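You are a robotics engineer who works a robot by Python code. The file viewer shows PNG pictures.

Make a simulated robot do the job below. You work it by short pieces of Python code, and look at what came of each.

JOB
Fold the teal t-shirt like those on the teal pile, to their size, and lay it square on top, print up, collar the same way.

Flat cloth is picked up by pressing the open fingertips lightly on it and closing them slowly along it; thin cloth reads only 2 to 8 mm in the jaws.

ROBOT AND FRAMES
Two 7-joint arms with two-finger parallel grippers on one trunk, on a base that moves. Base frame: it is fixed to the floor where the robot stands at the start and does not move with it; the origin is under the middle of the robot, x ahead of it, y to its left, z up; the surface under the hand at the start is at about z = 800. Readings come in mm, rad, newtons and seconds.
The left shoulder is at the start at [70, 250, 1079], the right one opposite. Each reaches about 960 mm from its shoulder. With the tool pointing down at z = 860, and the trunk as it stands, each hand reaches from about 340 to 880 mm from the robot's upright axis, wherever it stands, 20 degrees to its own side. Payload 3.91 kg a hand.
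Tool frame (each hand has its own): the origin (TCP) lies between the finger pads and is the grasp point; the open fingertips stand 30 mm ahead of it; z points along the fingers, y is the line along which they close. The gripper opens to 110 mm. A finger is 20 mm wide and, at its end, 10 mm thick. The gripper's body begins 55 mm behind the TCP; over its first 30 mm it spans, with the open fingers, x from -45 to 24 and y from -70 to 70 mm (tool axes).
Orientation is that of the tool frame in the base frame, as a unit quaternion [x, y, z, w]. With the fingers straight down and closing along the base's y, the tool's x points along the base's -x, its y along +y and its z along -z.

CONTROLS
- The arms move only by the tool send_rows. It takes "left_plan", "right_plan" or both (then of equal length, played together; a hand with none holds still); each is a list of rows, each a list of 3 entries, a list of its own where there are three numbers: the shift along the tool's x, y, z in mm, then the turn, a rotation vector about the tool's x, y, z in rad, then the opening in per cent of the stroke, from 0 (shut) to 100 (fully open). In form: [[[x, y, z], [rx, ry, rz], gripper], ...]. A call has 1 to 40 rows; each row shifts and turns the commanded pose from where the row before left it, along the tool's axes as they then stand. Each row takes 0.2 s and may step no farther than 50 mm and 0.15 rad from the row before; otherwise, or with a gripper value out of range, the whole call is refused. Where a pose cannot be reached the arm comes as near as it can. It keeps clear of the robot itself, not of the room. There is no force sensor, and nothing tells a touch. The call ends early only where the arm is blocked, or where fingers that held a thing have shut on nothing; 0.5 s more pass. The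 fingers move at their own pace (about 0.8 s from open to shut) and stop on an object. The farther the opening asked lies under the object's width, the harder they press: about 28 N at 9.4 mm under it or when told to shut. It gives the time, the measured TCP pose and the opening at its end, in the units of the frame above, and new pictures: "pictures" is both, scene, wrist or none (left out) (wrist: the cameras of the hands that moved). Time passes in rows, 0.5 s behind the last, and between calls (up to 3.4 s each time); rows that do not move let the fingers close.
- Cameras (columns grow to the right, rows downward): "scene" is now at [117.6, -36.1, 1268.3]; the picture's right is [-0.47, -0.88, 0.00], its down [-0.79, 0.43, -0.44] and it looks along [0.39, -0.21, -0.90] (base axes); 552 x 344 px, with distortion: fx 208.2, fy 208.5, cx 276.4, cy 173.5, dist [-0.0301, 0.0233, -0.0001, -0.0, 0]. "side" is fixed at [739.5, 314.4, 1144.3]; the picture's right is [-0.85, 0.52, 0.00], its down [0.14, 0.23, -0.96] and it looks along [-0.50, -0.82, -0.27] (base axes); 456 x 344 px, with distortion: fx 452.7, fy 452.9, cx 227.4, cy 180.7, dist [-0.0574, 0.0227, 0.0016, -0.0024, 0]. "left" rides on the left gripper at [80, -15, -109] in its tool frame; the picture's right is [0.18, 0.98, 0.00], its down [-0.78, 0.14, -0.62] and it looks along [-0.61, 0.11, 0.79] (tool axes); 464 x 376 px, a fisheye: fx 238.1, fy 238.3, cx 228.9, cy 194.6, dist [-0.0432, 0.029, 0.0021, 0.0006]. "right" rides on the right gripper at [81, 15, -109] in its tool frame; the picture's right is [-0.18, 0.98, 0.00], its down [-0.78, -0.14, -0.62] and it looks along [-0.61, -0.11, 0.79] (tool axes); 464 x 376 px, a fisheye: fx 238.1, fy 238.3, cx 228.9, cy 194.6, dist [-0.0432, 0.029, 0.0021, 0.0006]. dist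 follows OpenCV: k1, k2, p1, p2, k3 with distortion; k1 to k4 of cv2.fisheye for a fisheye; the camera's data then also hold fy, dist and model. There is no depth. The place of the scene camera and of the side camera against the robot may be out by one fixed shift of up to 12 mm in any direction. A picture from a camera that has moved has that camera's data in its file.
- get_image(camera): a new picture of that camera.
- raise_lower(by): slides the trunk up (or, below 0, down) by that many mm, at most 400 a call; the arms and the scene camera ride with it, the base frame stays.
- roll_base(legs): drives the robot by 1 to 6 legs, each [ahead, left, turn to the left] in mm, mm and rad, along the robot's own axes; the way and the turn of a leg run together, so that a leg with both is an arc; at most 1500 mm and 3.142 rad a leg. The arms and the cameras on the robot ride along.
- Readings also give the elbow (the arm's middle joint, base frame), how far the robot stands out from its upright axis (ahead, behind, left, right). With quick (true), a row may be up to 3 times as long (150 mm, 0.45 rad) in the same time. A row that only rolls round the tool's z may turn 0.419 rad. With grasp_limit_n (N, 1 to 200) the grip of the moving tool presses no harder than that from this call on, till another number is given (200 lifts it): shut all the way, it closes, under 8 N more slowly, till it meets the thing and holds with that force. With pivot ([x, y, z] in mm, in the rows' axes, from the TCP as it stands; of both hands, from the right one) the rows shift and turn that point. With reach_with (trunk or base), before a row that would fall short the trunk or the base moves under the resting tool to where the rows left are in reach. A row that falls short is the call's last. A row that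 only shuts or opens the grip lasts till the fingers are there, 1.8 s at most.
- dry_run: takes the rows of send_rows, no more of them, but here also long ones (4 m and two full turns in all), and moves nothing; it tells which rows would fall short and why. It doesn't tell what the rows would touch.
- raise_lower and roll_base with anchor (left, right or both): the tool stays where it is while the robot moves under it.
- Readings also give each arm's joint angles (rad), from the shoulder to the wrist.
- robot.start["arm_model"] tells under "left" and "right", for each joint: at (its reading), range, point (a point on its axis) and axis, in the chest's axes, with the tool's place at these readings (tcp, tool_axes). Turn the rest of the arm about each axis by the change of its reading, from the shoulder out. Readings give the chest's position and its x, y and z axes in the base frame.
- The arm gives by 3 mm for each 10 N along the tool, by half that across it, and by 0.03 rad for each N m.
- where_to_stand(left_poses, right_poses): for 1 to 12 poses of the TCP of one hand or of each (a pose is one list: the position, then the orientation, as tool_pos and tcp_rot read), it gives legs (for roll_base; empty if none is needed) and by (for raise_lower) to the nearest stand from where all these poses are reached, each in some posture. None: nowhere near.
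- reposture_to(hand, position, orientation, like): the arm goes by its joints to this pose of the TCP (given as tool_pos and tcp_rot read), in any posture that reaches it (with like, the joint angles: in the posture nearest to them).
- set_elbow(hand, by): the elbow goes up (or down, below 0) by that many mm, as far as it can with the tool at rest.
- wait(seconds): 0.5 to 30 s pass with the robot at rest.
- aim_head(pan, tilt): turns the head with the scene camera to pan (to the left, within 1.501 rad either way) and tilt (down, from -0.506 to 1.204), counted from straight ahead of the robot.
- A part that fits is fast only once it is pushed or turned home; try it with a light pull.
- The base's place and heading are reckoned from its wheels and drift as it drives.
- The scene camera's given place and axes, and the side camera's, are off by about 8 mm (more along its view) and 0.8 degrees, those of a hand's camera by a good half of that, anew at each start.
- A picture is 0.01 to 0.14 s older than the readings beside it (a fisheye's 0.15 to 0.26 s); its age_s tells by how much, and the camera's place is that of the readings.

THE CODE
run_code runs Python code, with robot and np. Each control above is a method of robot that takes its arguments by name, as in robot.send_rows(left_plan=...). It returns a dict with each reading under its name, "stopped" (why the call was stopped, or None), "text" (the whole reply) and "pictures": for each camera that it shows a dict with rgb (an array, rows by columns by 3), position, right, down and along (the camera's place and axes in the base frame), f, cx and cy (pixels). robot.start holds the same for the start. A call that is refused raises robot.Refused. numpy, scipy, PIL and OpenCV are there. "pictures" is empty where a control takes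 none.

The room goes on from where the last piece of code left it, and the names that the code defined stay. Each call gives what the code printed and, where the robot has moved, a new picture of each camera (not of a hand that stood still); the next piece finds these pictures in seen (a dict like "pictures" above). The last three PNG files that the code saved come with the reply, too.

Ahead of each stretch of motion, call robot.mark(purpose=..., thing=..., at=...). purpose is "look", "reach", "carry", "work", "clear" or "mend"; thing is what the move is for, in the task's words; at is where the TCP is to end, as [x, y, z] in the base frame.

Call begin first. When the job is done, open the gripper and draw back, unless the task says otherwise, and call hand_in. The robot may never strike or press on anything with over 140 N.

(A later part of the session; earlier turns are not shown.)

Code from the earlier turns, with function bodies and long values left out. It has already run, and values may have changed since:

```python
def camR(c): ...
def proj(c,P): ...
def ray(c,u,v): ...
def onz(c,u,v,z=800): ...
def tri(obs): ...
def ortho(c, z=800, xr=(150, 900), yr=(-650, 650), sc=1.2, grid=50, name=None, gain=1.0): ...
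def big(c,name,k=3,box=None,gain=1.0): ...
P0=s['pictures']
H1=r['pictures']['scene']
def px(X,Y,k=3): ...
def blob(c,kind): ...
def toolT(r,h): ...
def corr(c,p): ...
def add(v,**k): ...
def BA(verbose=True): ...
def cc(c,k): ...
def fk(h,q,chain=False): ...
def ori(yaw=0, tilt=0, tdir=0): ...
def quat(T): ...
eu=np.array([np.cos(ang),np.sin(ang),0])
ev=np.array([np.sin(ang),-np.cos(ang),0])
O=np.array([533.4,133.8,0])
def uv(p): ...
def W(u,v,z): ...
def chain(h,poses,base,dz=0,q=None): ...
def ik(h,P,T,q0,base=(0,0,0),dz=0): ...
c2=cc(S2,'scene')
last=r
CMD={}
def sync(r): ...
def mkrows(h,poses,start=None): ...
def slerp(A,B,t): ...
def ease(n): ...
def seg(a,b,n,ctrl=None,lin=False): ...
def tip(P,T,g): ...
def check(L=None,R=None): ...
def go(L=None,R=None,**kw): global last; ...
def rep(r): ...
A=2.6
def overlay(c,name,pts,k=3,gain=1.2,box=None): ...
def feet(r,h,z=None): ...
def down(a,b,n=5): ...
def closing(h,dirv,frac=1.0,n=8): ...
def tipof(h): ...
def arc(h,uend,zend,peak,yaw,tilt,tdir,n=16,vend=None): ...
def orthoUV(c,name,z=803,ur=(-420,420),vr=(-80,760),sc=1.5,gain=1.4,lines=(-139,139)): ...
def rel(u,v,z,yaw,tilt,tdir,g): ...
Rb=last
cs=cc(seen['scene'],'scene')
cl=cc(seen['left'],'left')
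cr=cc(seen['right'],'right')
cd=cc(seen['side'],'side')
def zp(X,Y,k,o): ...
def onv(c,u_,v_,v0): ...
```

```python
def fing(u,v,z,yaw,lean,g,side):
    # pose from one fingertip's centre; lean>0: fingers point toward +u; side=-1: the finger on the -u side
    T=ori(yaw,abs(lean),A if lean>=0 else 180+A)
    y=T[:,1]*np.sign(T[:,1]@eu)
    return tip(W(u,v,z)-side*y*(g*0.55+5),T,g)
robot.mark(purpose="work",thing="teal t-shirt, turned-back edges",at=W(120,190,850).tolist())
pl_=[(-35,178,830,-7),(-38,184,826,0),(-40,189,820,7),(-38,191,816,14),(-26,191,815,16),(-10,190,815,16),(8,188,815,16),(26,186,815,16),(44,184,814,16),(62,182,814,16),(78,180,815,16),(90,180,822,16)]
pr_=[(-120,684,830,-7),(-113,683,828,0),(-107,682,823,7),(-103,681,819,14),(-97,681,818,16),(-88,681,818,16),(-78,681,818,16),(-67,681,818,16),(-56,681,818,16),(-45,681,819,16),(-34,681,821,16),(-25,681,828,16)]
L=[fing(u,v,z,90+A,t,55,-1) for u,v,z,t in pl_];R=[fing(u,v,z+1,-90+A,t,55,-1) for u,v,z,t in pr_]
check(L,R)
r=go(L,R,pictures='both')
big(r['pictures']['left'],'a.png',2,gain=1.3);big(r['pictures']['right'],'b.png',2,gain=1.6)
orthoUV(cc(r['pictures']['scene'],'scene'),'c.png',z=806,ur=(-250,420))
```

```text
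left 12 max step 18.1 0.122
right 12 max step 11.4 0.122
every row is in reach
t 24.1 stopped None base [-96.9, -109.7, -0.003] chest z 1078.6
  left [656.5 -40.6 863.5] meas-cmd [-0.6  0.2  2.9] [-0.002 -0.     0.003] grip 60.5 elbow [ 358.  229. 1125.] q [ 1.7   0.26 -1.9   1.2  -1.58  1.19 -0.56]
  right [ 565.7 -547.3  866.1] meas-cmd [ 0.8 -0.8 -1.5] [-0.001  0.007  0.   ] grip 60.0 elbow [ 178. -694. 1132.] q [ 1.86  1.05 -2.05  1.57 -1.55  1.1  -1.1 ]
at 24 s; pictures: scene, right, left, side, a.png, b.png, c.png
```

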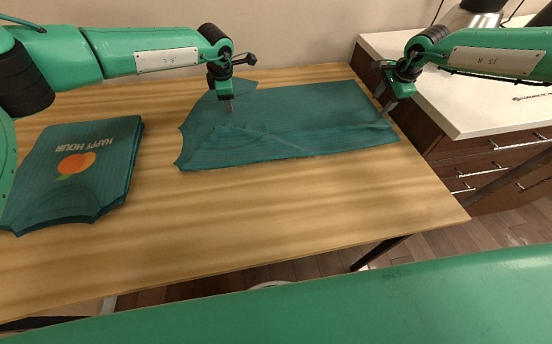

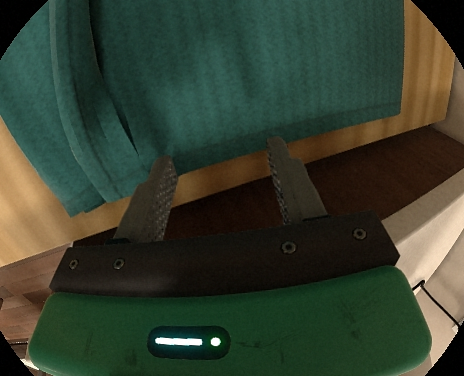

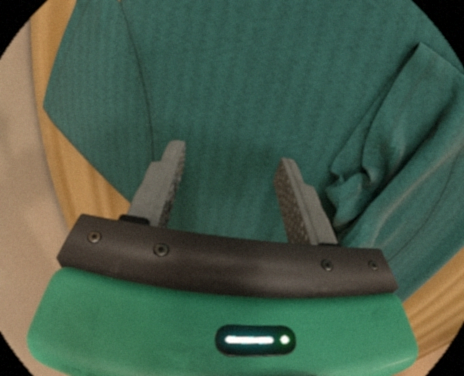

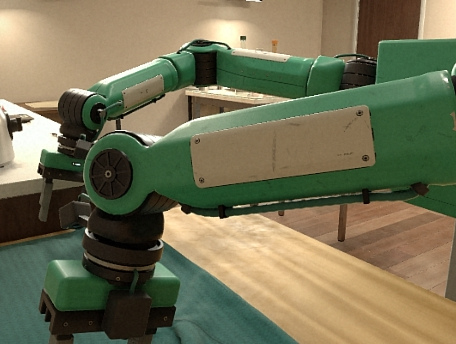

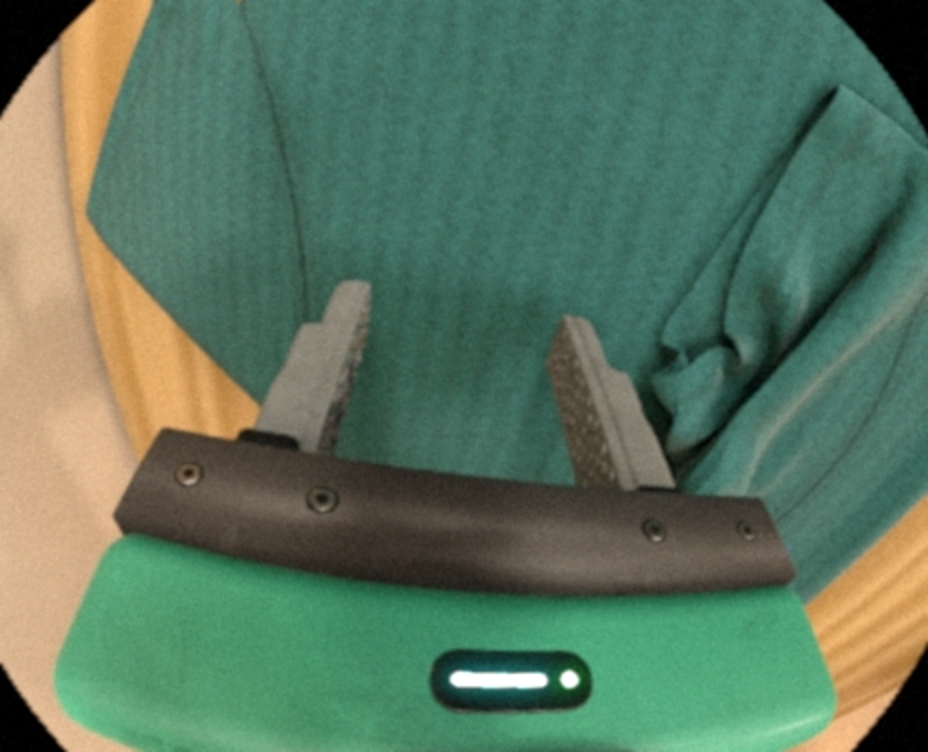

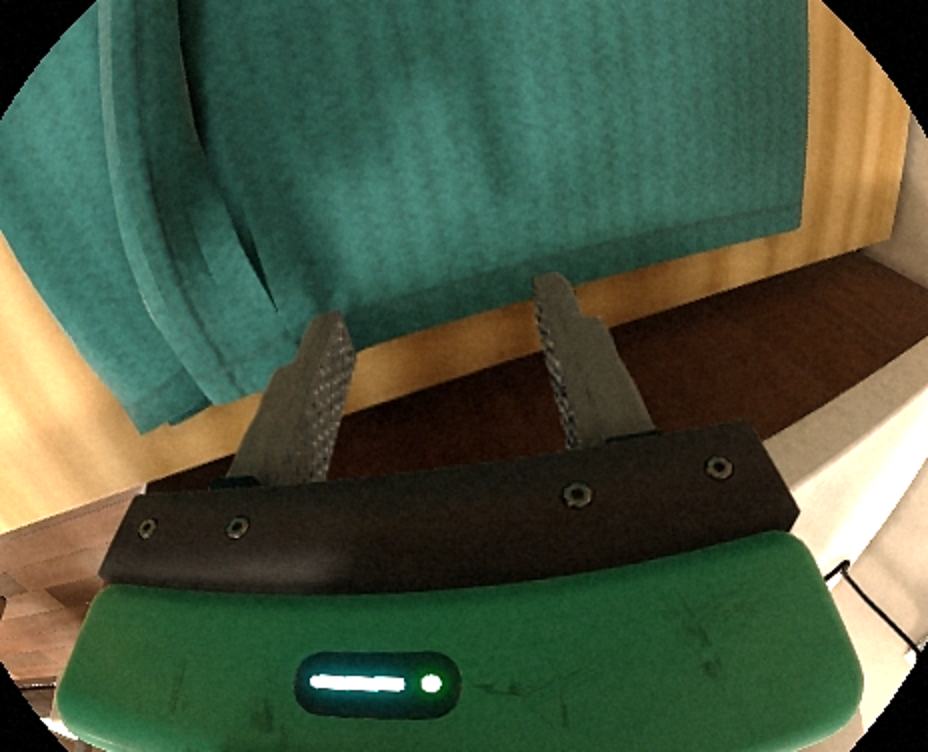

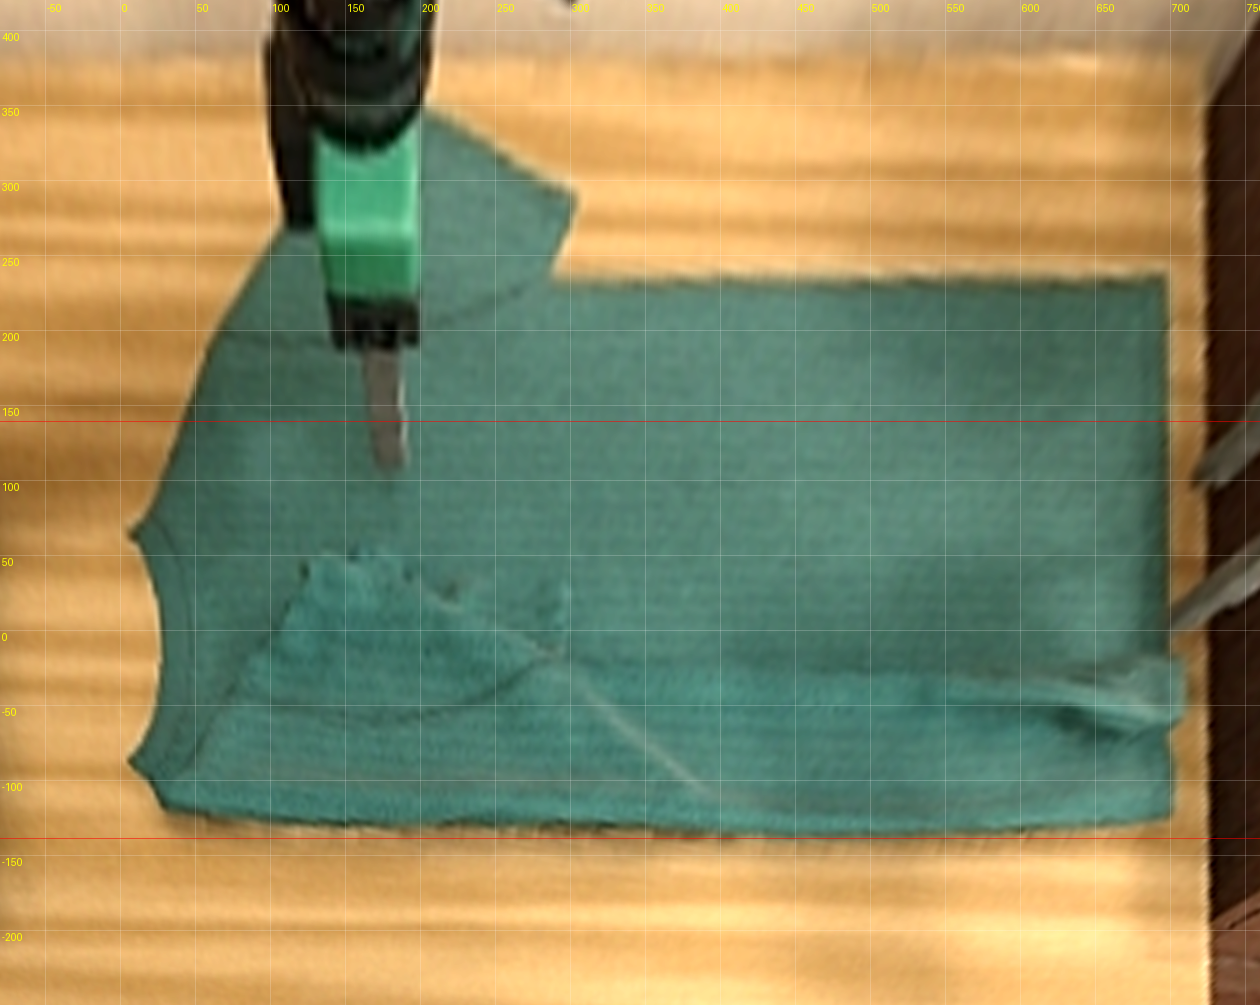

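```python
Rc=last
def vline(obs):
    A_=[];b_=[]
    for c,u_,v_ in obs:
        d=ray(c,u_,v_)[:2];d/=np.linalg.norm(d);n=np.array([-d[1],d[0]]);A_.append(n);b_.append(n@c['position'][:2])
    x=np.linalg.lstsq(np.array(A_),np.array(b_),rcond=None)[0];return np.round(x),uv(x),np.round(np.array(A_)@x-b_,1)
cr=cc(Rc['pictures']['right'],'right')
print('counter/wall',vline([(c2,*px(1050,195)),(c2,*px(1071,125)),(cr,*px(862,250,2)),(cr,*px(926,290,2)),(cc(P0['scene'],'scene'),*px(903,25))]))
print('room corner',vline([(cc(H1,'scene'),*px(720,172)),(cc(P0['left'],'left'),*px(1240,800)),(cc(P0['left'],'left'),*px(1340,1030)),(c2,*px(85,268)),(c2,*px(5,205))]))
cl=cc(Rc['pictures']['left'],'left')
print('far sleeve tip',uv(onz(cl,*px(86,213,2),803)),'hem far',uv(onz(cr,*px(802,227,2),803)),'table corner',uv(onz(cr,*px(890,238,2),801)))
orthoUV(cl,'a.png',z=804,ur=(-150,430),vr=(0,450),sc=2)
qL=Rc['left_joint angles'];qR=Rc['right_joint angles']
for base in [(80,-230,0),(110,-230,0),(130,-250,0)]:
    print(base)
    chain('left',[(W(328,178,831),ori(90+A)),(W(150,178,990),ori(90+A,10,A)),(W(0,178,840),ori(90+A,38,A))],base,q=qL)
    chain('right',[(W(222,682,831),ori(-90+A)),(W(150,682,890),ori(-90+A,10,A)),(W(60,682,840),ori(-90+A,38,A))],base,q=qR)
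```

```text
counter/wall (array([ 986., -615.]), array([418.3, 768.2]), array([-0.9,  0.2, -1.5,  1.8,  0.4]))
room corner (array([901., 727.]), array([ 394.5, -575.4]), array([-2.5, -4.6,  4.3,  3.5, -0.7]))
far sleeve tip [377.5 170.4] hem far [243.8 705.3] table corner [397.3 736.1]
(80, -230, 0)
   left [869. -29. 831.] err 0.0 0.0 [ 1.58  0.32 -1.82  0.83 -1.39  1.4  -1.03] elbow [ 539.  128. 1081.]
   left [691. -37. 990.] err 0.0 0.0 [ 1.89  0.71 -1.75  1.77 -1.48  1.48 -0.48] elbow [ 452.  269. 1177.]
   left [541. -44. 840.] err 0.1 0.0 [ 1.53  0.87 -1.88  2.46 -2.51  1.49  0.2 ] elbow [ 426.  314. 1063.]
   right [ 786. -537.  831.] err 0.0 0.0 [ 1.73  0.67 -2.01  1.29 -1.35  1.28 -1.05] elbow [ 475. -712. 1123.]
   right [ 714. -541.  890.] err 0.0 0.0 [ 1.88  0.9  -2.    1.72 -1.53  1.23 -0.82] elbow [ 407. -779. 1153.]
   right [ 624. -545.  840.] err 0.0 0.0 [ 1.68  1.21 -1.99  2.24 -2.39  1.01 -0.3 ] elbow [ 310. -847. 1090.]
(110, -230, 0)
   left [869. -29. 831.] err 0.0 0.0 [ 1.61  0.4  -1.85  1.03 -1.4   1.37 -0.92] elbow [ 558.  160. 1091.]
   left [691. -37. 990.] err 0.0 0.0 [ 1.93  0.75 -1.77  1.87 -1.47  1.47 -0.42] elbow [ 470.  281. 1183.]
   left [541. -44. 840.] err 15.0 0.019 [ 1.49  0.85 -1.86  2.49 -2.51  1.54  0.22] elbow [ 461.  309. 1053.]
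   right [ 786. -537.  831.] err 0.0 0.0 [ 1.76  0.73 -2.03  1.43 -1.37  1.26 -0.98] elbow [ 490. -731. 1130.]
   right [ 714. -541.  890.] err 0.0 0.0 [ 1.9   0.95 -2.02  1.83 -1.55  1.23 -0.76] elbow [ 419. -793. 1154.]
   right [ 624. -545.  840.] err 0.0 0.0 [ 1.71  1.26 -2.03  2.32 -2.43  1.03 -0.27] elbow [ 321. -854. 1091.]
(130, -250, 0)
   left [869. -29. 831.] err 0.0 0.0 [ 1.64  0.48 -1.87  1.14 -1.4   1.35 -0.89] elbow [ 566.  170. 1098.]
   left [691. -37. 990.] err 0.0 0.0 [ 1.95  0.82 -1.79  1.94 -1.46  1.47 -0.42] elbow [ 471.  281. 1182.]
   left [541. -44. 840.] err 35.2 0.045 [ 1.42  0.91 -1.8   2.49 -2.52  1.54  0.15] elbow [ 460.  306. 1037.]
   right [ 786. -537.  831.] err 0.0 0.0 [ 1.77  0.73 -2.04  1.51 -1.39  1.25 -0.9 ] elbow [ 507. -753. 1134.]
   right [ 714. -541.  890.] err 0.0 0.0 [ 1.92  0.94 -2.03  1.9  -1.57  1.23 -0.68] elbow [ 440. -812. 1158.]
   right [ 624. -545.  840.] err 0.0 0.0 [ 1.7   1.24 -2.04  2.39 -2.47  1.09 -0.19] elbow [ 351. -870. 1092.]
at 24 s; pictures: a.png
```

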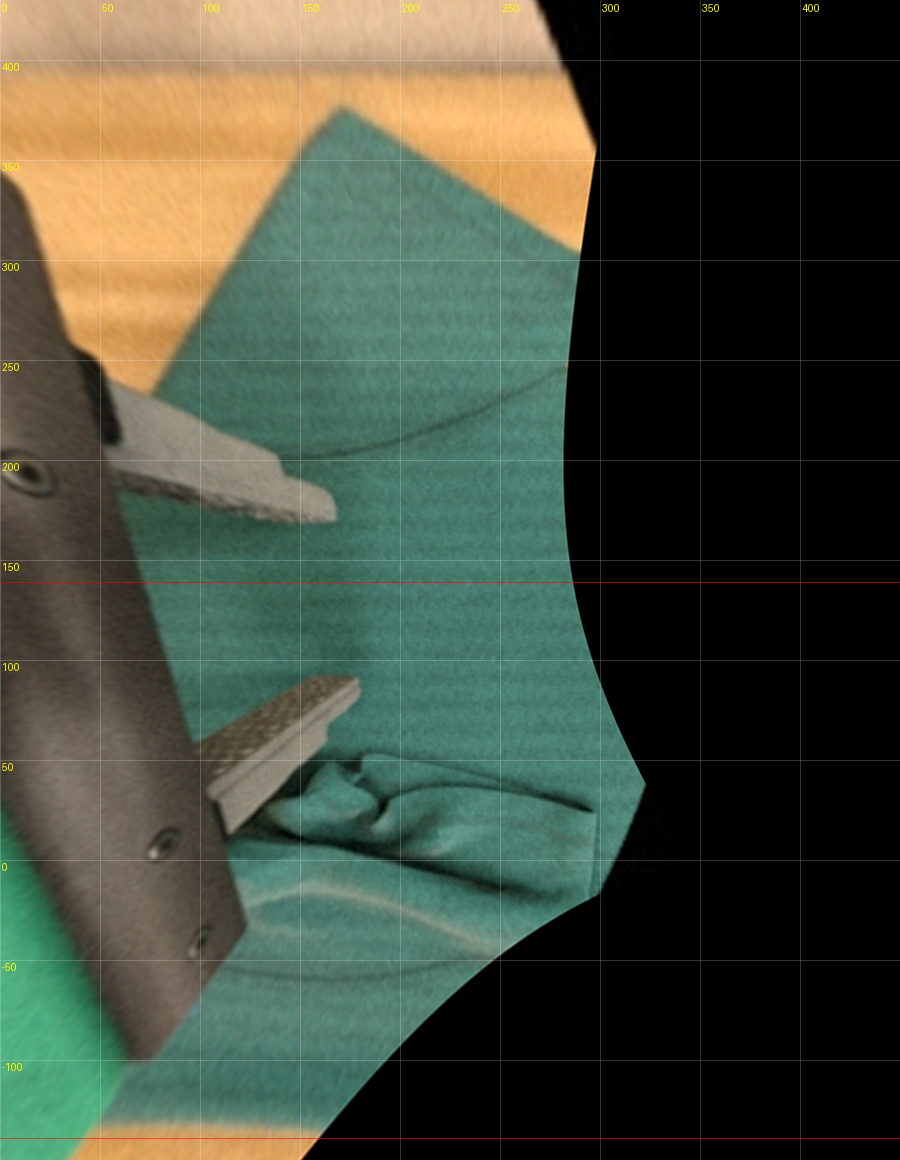

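```python
print('leg foot',np.round(onz(c2,*px(1062,812),0)),np.round(onz(c2,*px(1050,798),0)),np.round(onz(c2,*px(1075,808),0)))
B=(60,-255,np.radians(-5))
q1=chain('left',[(W(160,178,895),ori(90+A,14,A)),(W(328,178,831),ori(90+A)),(W(150,178,990),ori(90+A,10,A)),(W(0,178,840),ori(90+A,38,A)),(W(-110,178,850),ori(90+A,15,180+A)),(W(-105,400,950),ori(45)),(W(-105,668,835),ori(A))],B,q=qL)
q2=chain('right',[(W(100,682,895),ori(-90+A,10,A)),(W(222,682,831),ori(-90+A)),(W(150,682,890),ori(-90+A,10,A)),(W(60,682,840),ori(-90+A,38,A)),(W(0,682,850),ori(-90+A,15,180+A)),(W(115,668,835),ori(A))],B,q=qR)
B2=(60,80,np.radians(-5))
chain('left',[(W(-105,200,1000),ori(A,20,-90+A)),(W(-105,70,850),ori(A,35,-90+A)),(W(-105,330,835),ori(A))],B2,q=q1)
chain('right',[(W(115,200,1000),ori(A,20,-90+A)),(W(115,70,850),ori(A,35,-90+A)),(W(115,330,835),ori(A))],B2,q=q2)
```

```text
leg foot [ 208. -588.    0.] [ 236. -574.    0.] [ 211. -615.    0.]
   left [701. -37. 895.] err 0.0 0.0 [ 1.86  0.86 -1.95  1.83 -1.65  1.25 -0.46] elbow [ 444.  257. 1150.]
   left [869. -29. 831.] err 0.1 0.0 [ 1.59  0.46 -1.83  0.86 -1.4   1.4  -1.06] elbow [ 534.  117. 1081.]
   left [691. -37. 990.] err 0.0 0.0 [ 1.89  0.87 -1.75  1.79 -1.5   1.51 -0.54] elbow [ 439.  259. 1163.]
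   left [541. -44. 840.] err 0.1 0.0 [ 1.53  1.07 -1.88  2.49 -2.53  1.43  0.12] elbow [ 392.  312. 1065.]
   left [432. -49. 850.] err 0.0 0.0 [ 1.55  1.07 -1.71  2.36 -1.42  1.51 -0.16] elbow [ 393.  311. 1073.]
   left [ 447. -271.  950.] err 0.0 0.0 [ 1.72  0.39 -1.54  2.17 -1.4   1.56 -0.48] elbow [ 538.   89. 1139.]
   left [ 459. -538.  835.] err 0.1 0.0 [ 1.55 -0.29 -1.7   1.42 -1.57  1.45 -1.31] elbow [ 519. -176. 1071.]
   right [ 664. -543.  895.] err 0.0 0.0 [ 1.9   0.77 -2.01  1.76 -1.5   1.2  -0.74] elbow [ 374. -797. 1169.]
   right [ 786. -537.  831.] err 0.1 0.0 [ 1.67  0.45 -1.95  1.1  -1.33  1.32 -1.1 ] elbow [ 463. -697. 1109.]
   right [ 714. -541.  890.] err 0.0 0.0 [ 1.81  0.69 -1.94  1.58 -1.5   1.23 -0.84] elbow [ 402. -774. 1152.]
   right [ 624. -545.  840.] err 0.0 0.0 [ 1.61  0.99 -1.89  2.13 -2.36  1.04 -0.29] elbow [ 316. -853. 1084.]
   right [ 564. -547.  850.] err 0.0 0.0 [ 1.61  0.84 -1.75  1.82 -1.38  1.6  -0.74] elbow [ 367. -816. 1089.]
   right [ 679. -528.  835.] err 0.0 0.0 [ 1.58  0.69 -1.74  1.58 -1.56  1.41 -2.39] elbow [ 409. -776. 1082.]
   left [ 438.  -71. 1000.] err 0.0 0.0 [ 1.67  0.18 -1.39  2.02 -1.53  1.39 -1.14] elbow [ 552.  341. 1124.]
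   left [432.  59. 850.] err 0.0 0.0 [ 1.3   0.68 -1.55  2.39 -2.    1.03 -1.27] elbow [485. 534. 993.]
   left [ 443. -201.  835.] err 0.1 0.0 [ 1.44 -0.28 -1.6   1.46 -1.69  1.56 -1.27] elbow [ 518.  162. 1031.]
   right [ 657.  -61. 1000.] err 0.0 0.0 [ 1.87  0.33 -1.74  1.54 -1.46  1.82 -2.11] elbow [ 468. -316. 1193.]
   right [651.  69. 850.] err 0.0 0.0 [ 1.67 -0.1  -1.92  1.26 -1.58  1.83 -1.95] elbow [ 509. -149. 1113.]
   right [ 663. -191.  835.] err 0.0 0.0 [ 1.61  0.71 -1.77  1.64 -1.55  1.4  -2.35] elbow [ 404. -447. 1089.]
at 24 s; pictures: none, as the robot has not moved
```

```python
robot.mark(purpose="reach",thing="teal t-shirt, far sleeve and hem corner",at=W(328,178,831).tolist())
L=seg(CMD['left'],tip(W(185,178,872),ori(90+A,14,A),48),4,ctrl=W(140,180,890));R=seg(CMD['right'],tip(W(110,680,872),ori(-90+A,10,A),40),4,ctrl=W(50,681,892))
r=go(L,R,pictures='none')
bx,by,bh=r['robot x, y, heading']
def leg_to(r,x,y,hd):
    bx,by,bh=r['robot x, y, heading'];d=np.array([x-bx,y-by]);dh=hd-bh
    m=bh+dh/2;k=1 if abs(dh)<1e-6 else (dh/2)/np.sin(dh/2)
    return [float(k*(d[0]*np.cos(m)+d[1]*np.sin(m))),float(k*(-d[0]*np.sin(m)+d[1]*np.cos(m))),float(dh)]
lg=leg_to(r,52,-255,np.radians(-5));print(lg)
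r=robot.roll_base(legs=[lg],anchor='both');last=r;rep(r)
orthoUV(cc(r['pictures']['scene'],'scene'),'c.png',z=803,ur=(-250,420))
```

```text
t 25.4 stopped None base [-96.9, -109.7, -0.003] chest z 1078.8
  left [718.2 -36.  904. ] meas-cmd [-0.8 -0.   2.9] [-0.006  0.    -0.   ] grip 52.5 elbow [ 366.  179. 1123.] q [ 1.69  0.14 -1.83  0.84 -1.48  1.29 -0.82]
  right [ 669.6 -541.8  899.8] meas-cmd [ 0.7 -1.1 -1.7] [-0.003  0.     0.001] grip 44.0 elbow [ 270. -615. 1135.] q [ 1.78  0.75 -1.96  1.05 -1.36  1.26 -1.36]
[155.34996181979625, -138.47494633478075, -0.08426646259971647]
t 30.2 stopped None base [52.1, -253.0, -0.078] chest z 1079.2
  left [718.8 -32.8 904.4] meas-cmd [-0.2  3.2  3.3] [ 0.    -0.005 -0.001] grip 52.5 elbow [ 438.  249. 1153.] q [ 1.86  0.82 -1.93  1.74 -1.62  1.26 -0.53]
  right [ 671.4 -539.   900.9] meas-cmd [ 2.5  1.7 -0.6] [-0.007 -0.001  0.002] grip 44.0 elbow [ 371. -787. 1171.] q [ 1.9   0.74 -2.    1.71 -1.49  1.22 -0.77]
at 30 s; pictures: scene, right, left, side, c.png
```

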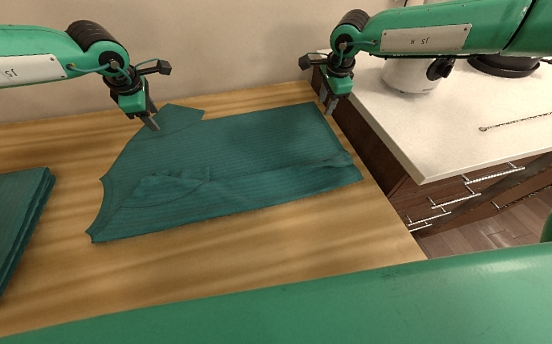

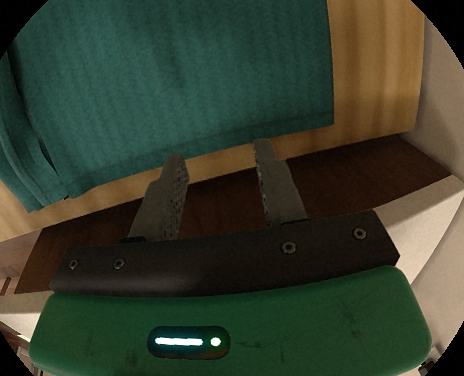

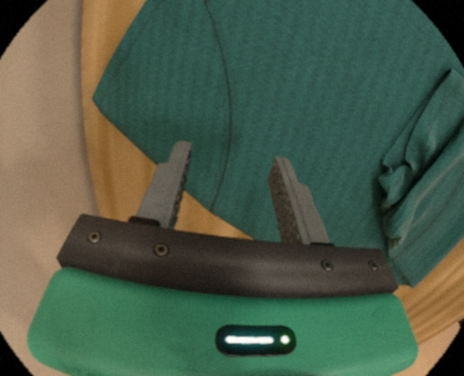

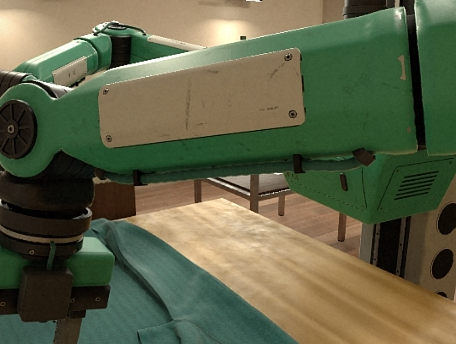

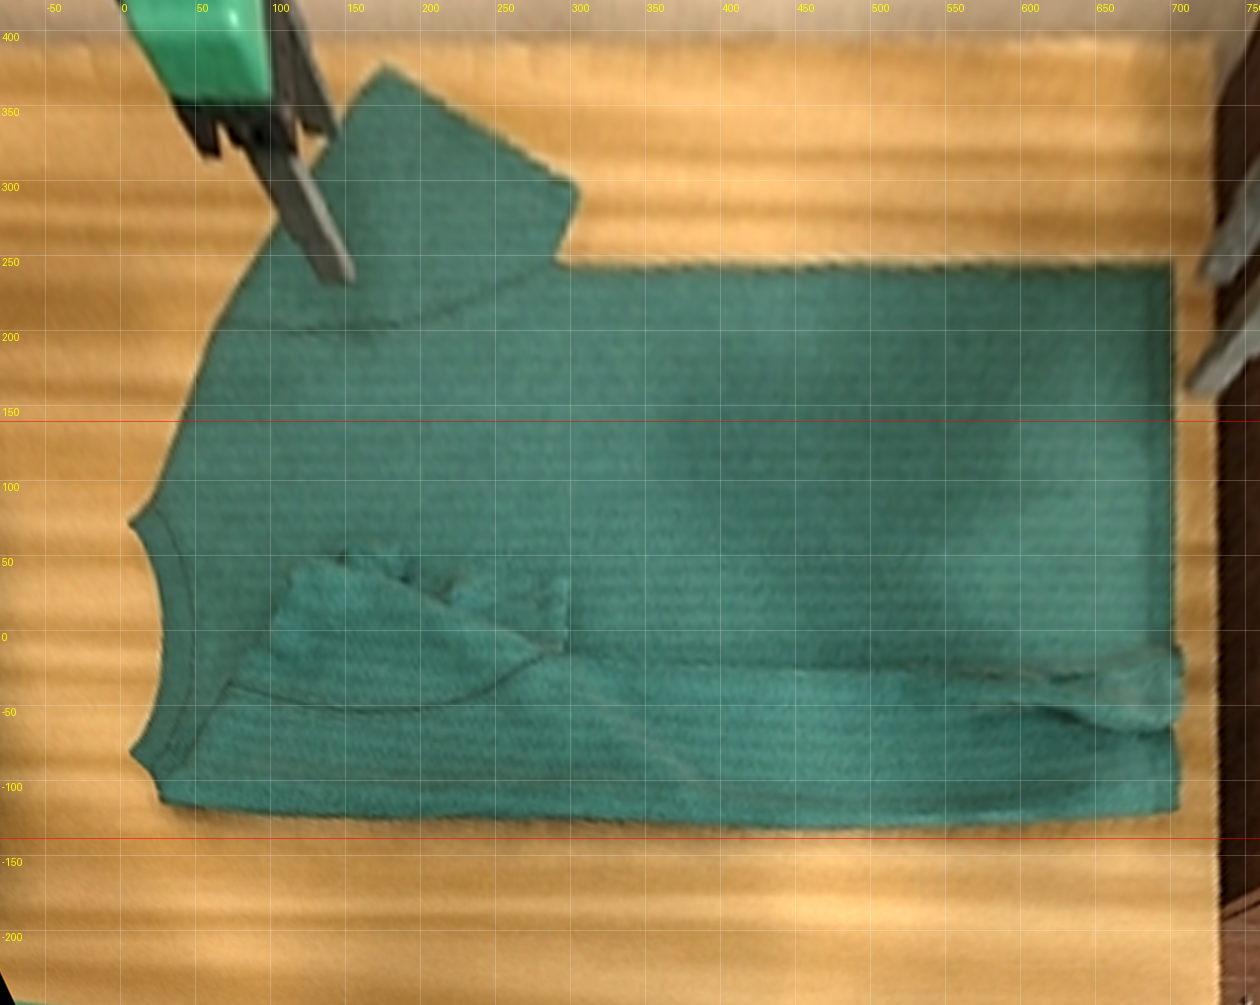

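```python
Rd=last;sync(Rd)
cl=cc(seen['left'],'left');cr=cc(seen['right'],'right');cd=cc(seen['side'],'side');cs=cc(seen['scene'],'scene')
print('tip',uv(onz(cl,93,98,804)),'hem',uv(onz(cr,334,124,804)),uv(onz(cr,327,5,804)))
orthoUV(cl,'a.png',z=804,ur=(-150,430),vr=(0,450),sc=2)
big(seen['side'],'b.png',5,box=(60,200,330,344),gain=1.8)
gL=tip(W(329,176,799.5),ori(90+A),42); gR=tip(W(217,686,799.5),ori(-90+A),34)
def approach(h,g,n=8,hover=30):
    a=CMD[h];m=(g[0]+np.array([0,0,hover]),g[1],g[2])
    ctrl=np.array([m[0][0],m[0][1],max(a[0][2],m[0][2])]);ctrl[:2]=0.85*ctrl[:2]+0.15*a[0][:2]
    out=seg(a,m,n,ctrl=ctrl)
    for d in (16,7,2,0): out.append((g[0]+np.array([0,0,d]),g[1],g[2]))
    return out
L=approach('left',gL,7,26);R=approach('right',gR,7,26);check(L,R)
```

```text
tip [372.5 172.2] hem [243.4 707.1] [241.4 582. ]
left 11 max step 32.9 0.046
right 11 max step 24.1 0.032
every row is in reach
at 30 s; pictures: scene, side, a.png, b.png
```

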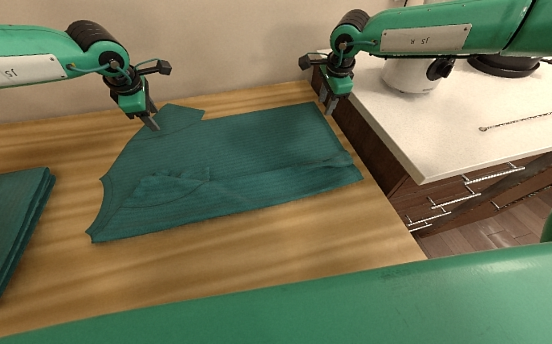

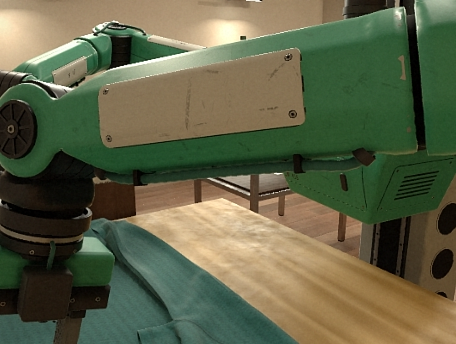

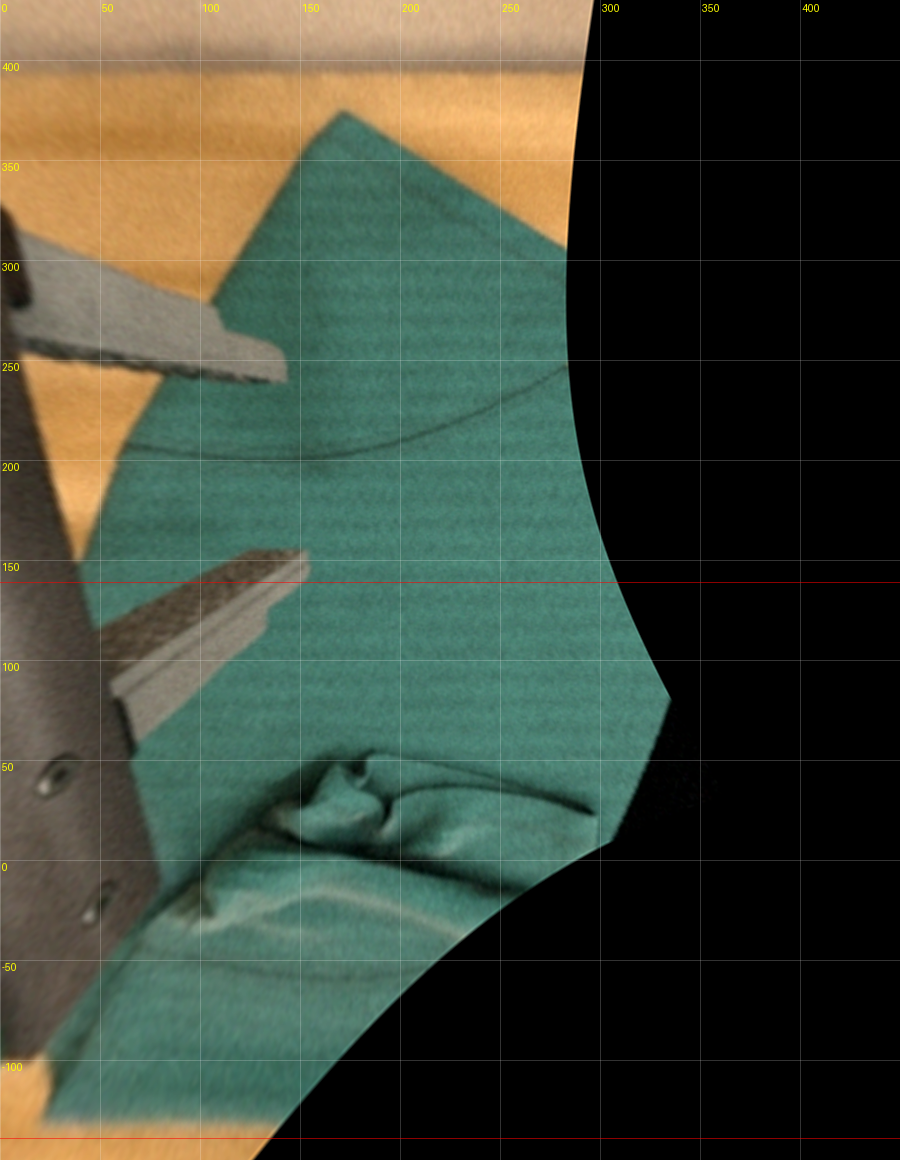

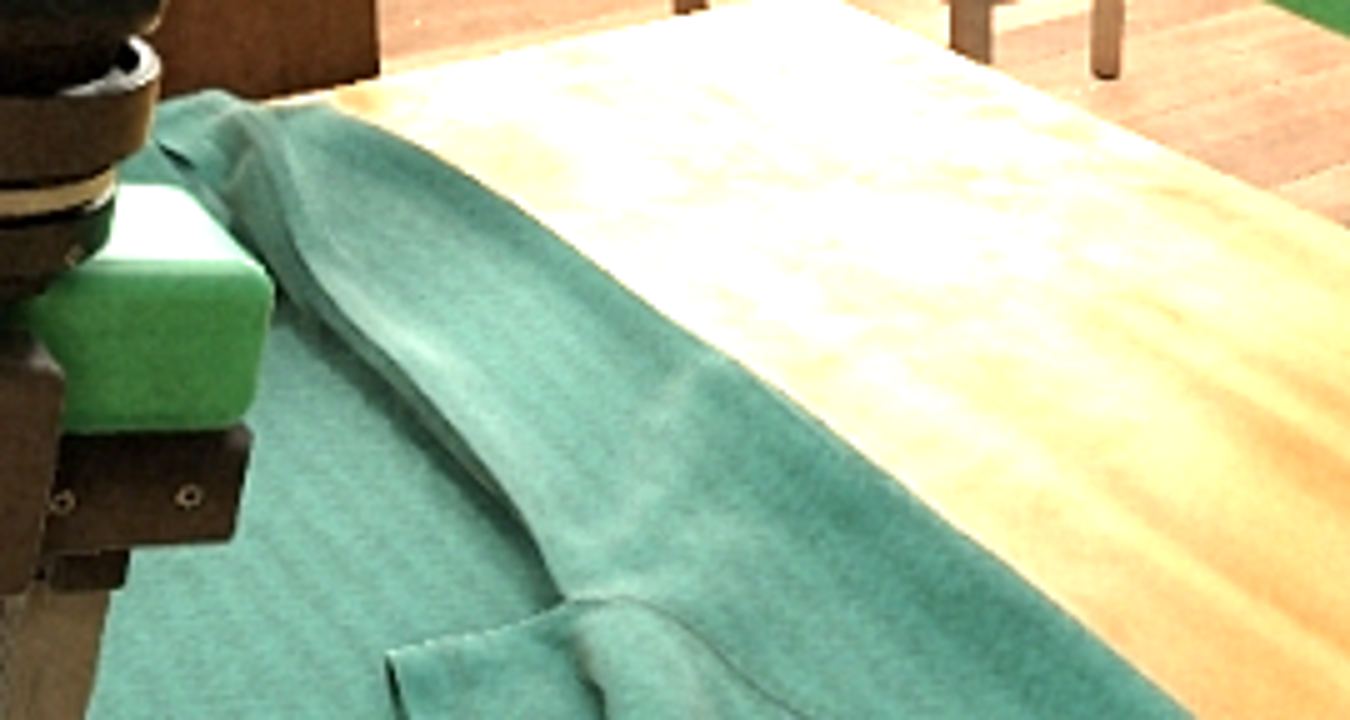

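```python
gL=tip(W(328,176,799.5),ori(90+A),42); gR=tip(W(217,688,799.5),ori(-90+A),34)
L=approach('left',gL,7,26);R=approach('right',gR,7,26)
r=go(L,R,pictures='wrist')
for h,n in (('left','a.png'),('right','b.png')):
    overlay(cc(r['pictures'][h],h),n,feet(r,h),k=4,box=(120,80,350,260),gain=1.5)
```

```text
t 32.9 stopped None base [52.1, -252.9, -0.078] chest z 1079.5
  left [869.3 -27.3 831. ] meas-cmd [ 0.3 -0.2  1.5] [ 0.001  0.001 -0.003] grip 46.5 elbow [ 524.  105. 1083.] q [ 1.59  0.41 -1.85  0.78 -1.36  1.4  -1.1 ]
  right [ 781.1 -543.3  832. ] meas-cmd [-0.3  0.3  2.5] [ 0.001 -0.001 -0.   ] grip 37.0 elbow [ 451. -695. 1115.] q [ 1.69  0.46 -1.98  1.09 -1.31  1.31 -1.12]
at 33 s; pictures: scene, right, left, side, a.png, b.png
```

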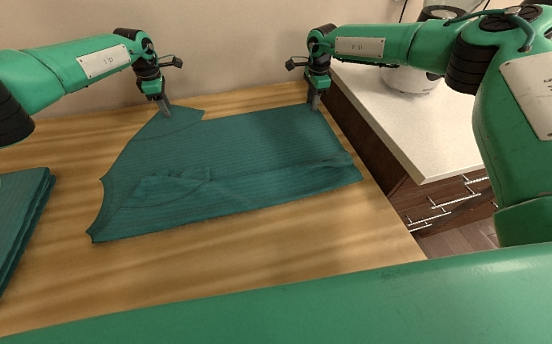

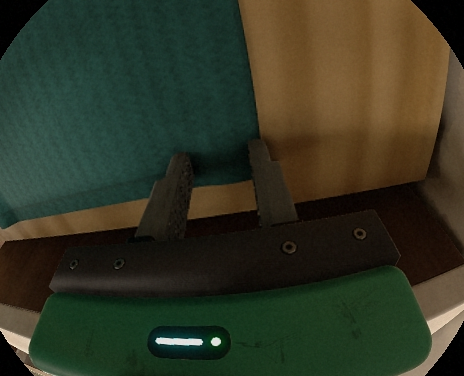

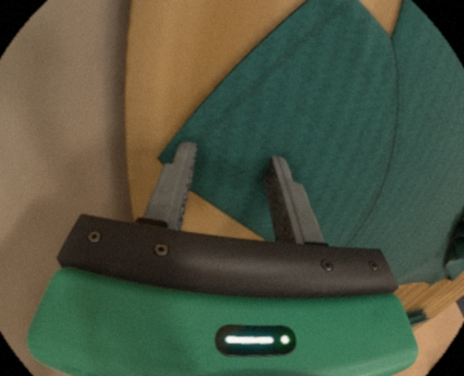

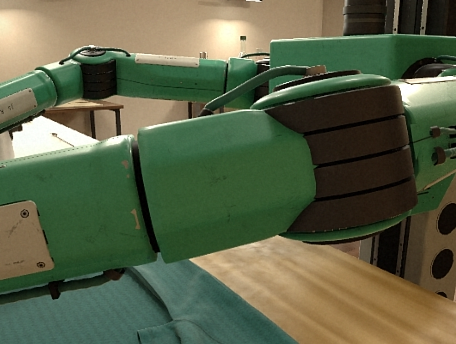

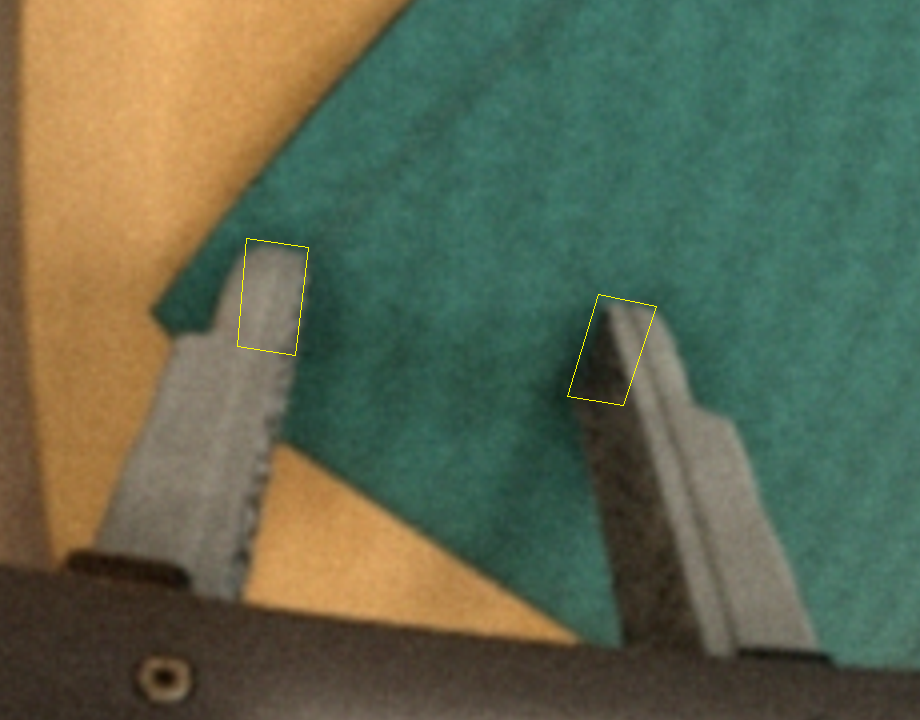

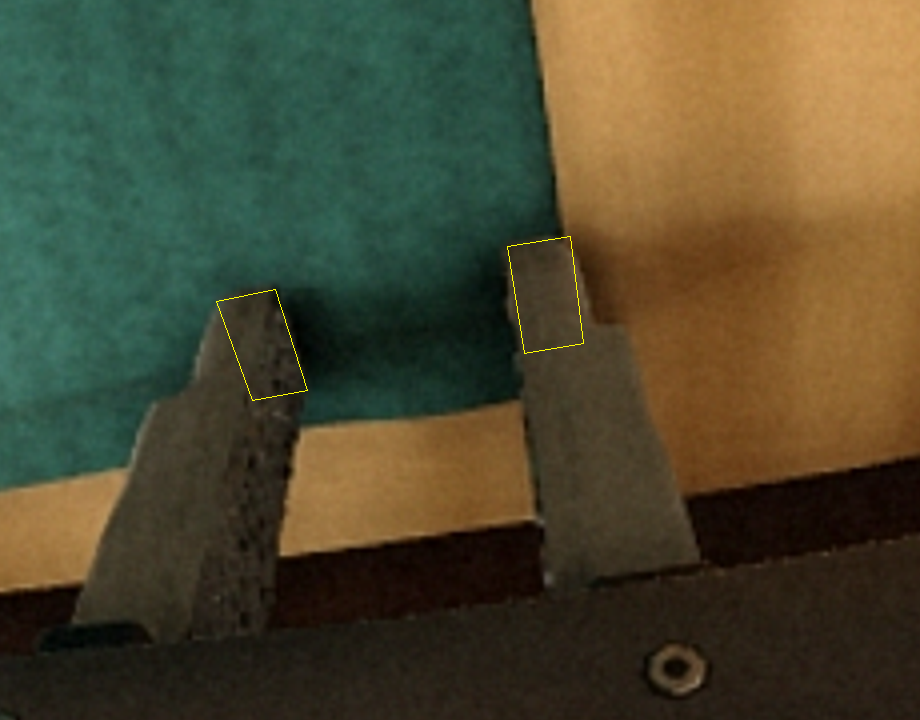

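```python
r=go(closing('left',-eu,n=7),closing('right',-eu,n=7),pictures='wrist')
big(r['pictures']['left'],'a.png',2,gain=1.3);big(r['pictures']['right'],'b.png',2,gain=1.6)
print(uv(tipof('left')),uv(tipof('right')))
```

```text
t 34.9 stopped None base [52.1, -252.9, -0.078] chest z 1079.4
  left [848.7 -28.1 830.7] meas-cmd [ 0.7 -0.   1.2] [ 0.    -0.006 -0.006] grip 3.0 elbow [ 515.  131. 1090.] q [ 1.61  0.48 -1.85  0.93 -1.38  1.38 -1.02]
  right [ 765.4 -543.7  831.7] meas-cmd [0.7 0.7 2.2] [-0.001 -0.001 -0.003] grip 5.5 elbow [ 443. -709. 1119.] q [ 1.7   0.5  -1.98  1.17 -1.32  1.3  -1.08]
[306.9 176. ] [200.3 688. ]
at 35 s; pictures: scene, right, left, side, a.png, b.png
```

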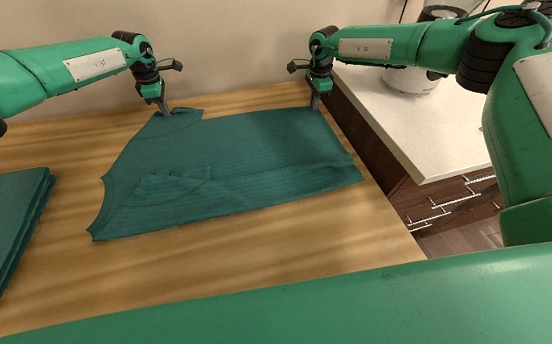

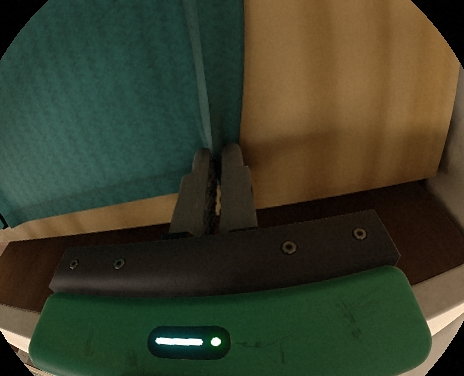

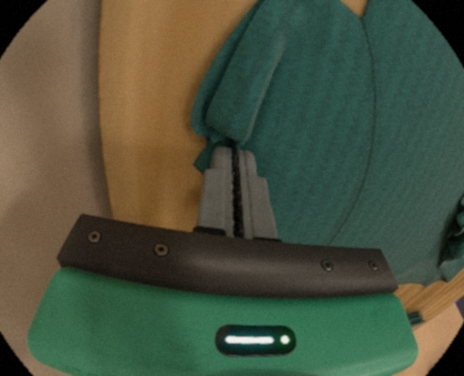

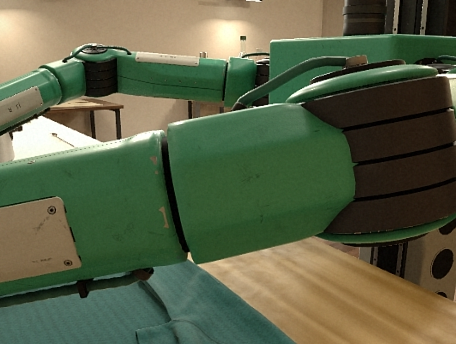

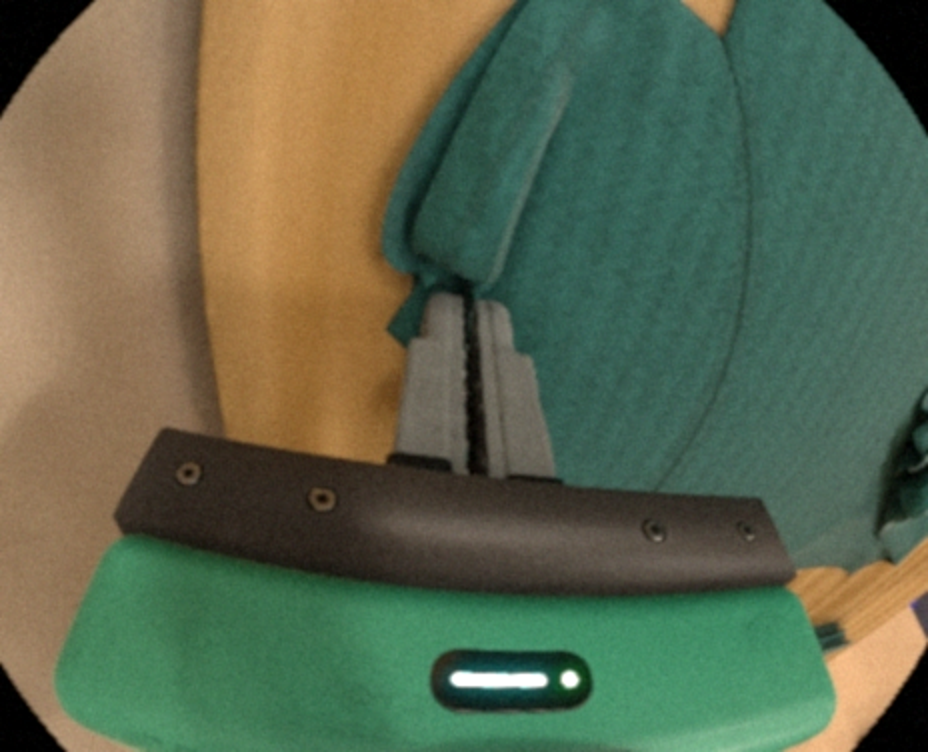

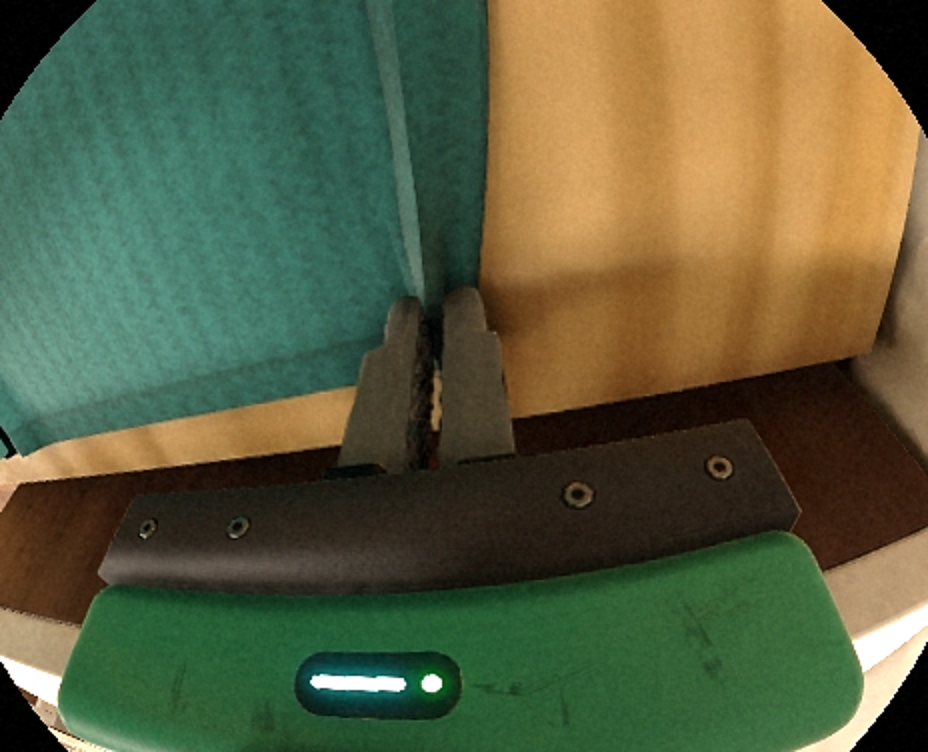

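```python
L=arc('left',38,829,122,90+A,36,A,vend=169);R=arc('right',106,820,48,-90+A,40,A)
robot.mark(purpose="work",thing="teal t-shirt, far side",at=L[-1][0].tolist())
t=robot.dry_run(left_plan=mkrows('left',L),right_plan=mkrows('right',R))['text'];print(t)
if 'every row' in t:
    r=go(L,R,pictures='both')
    big(r['pictures']['left'],'a.png',2,gain=1.3);big(r['pictures']['right'],'b.png',2,gain=1.6)
    orthoUV(cc(r['pictures']['scene'],'scene'),'c.png',z=808,ur=(-250,320),lines=(-131,146))
```

```text
every row is in reach
t 39.3 stopped None base [52.0, -252.9, -0.078] chest z 1078.2
  left [562.3 -35.6 853.4] meas-cmd [ 0.9 -1.5  0.1] [-0.006  0.004  0.   ] grip 3.0 elbow [ 382.  309. 1116.] q [ 1.78  1.04 -2.06  2.4  -2.38  1.29  0.1 ]
  right [ 651.5 -551.2  842.5] meas-cmd [ 0.3 -1.6 -0.5] [ 0.004  0.002 -0.006] grip 5.2 elbow [ 322. -837. 1120.] q [ 1.77  0.94 -2.07  2.04 -2.34  0.91 -0.24]
at 39 s; pictures: scene, right, left, side, a.png, b.png, c.png
```

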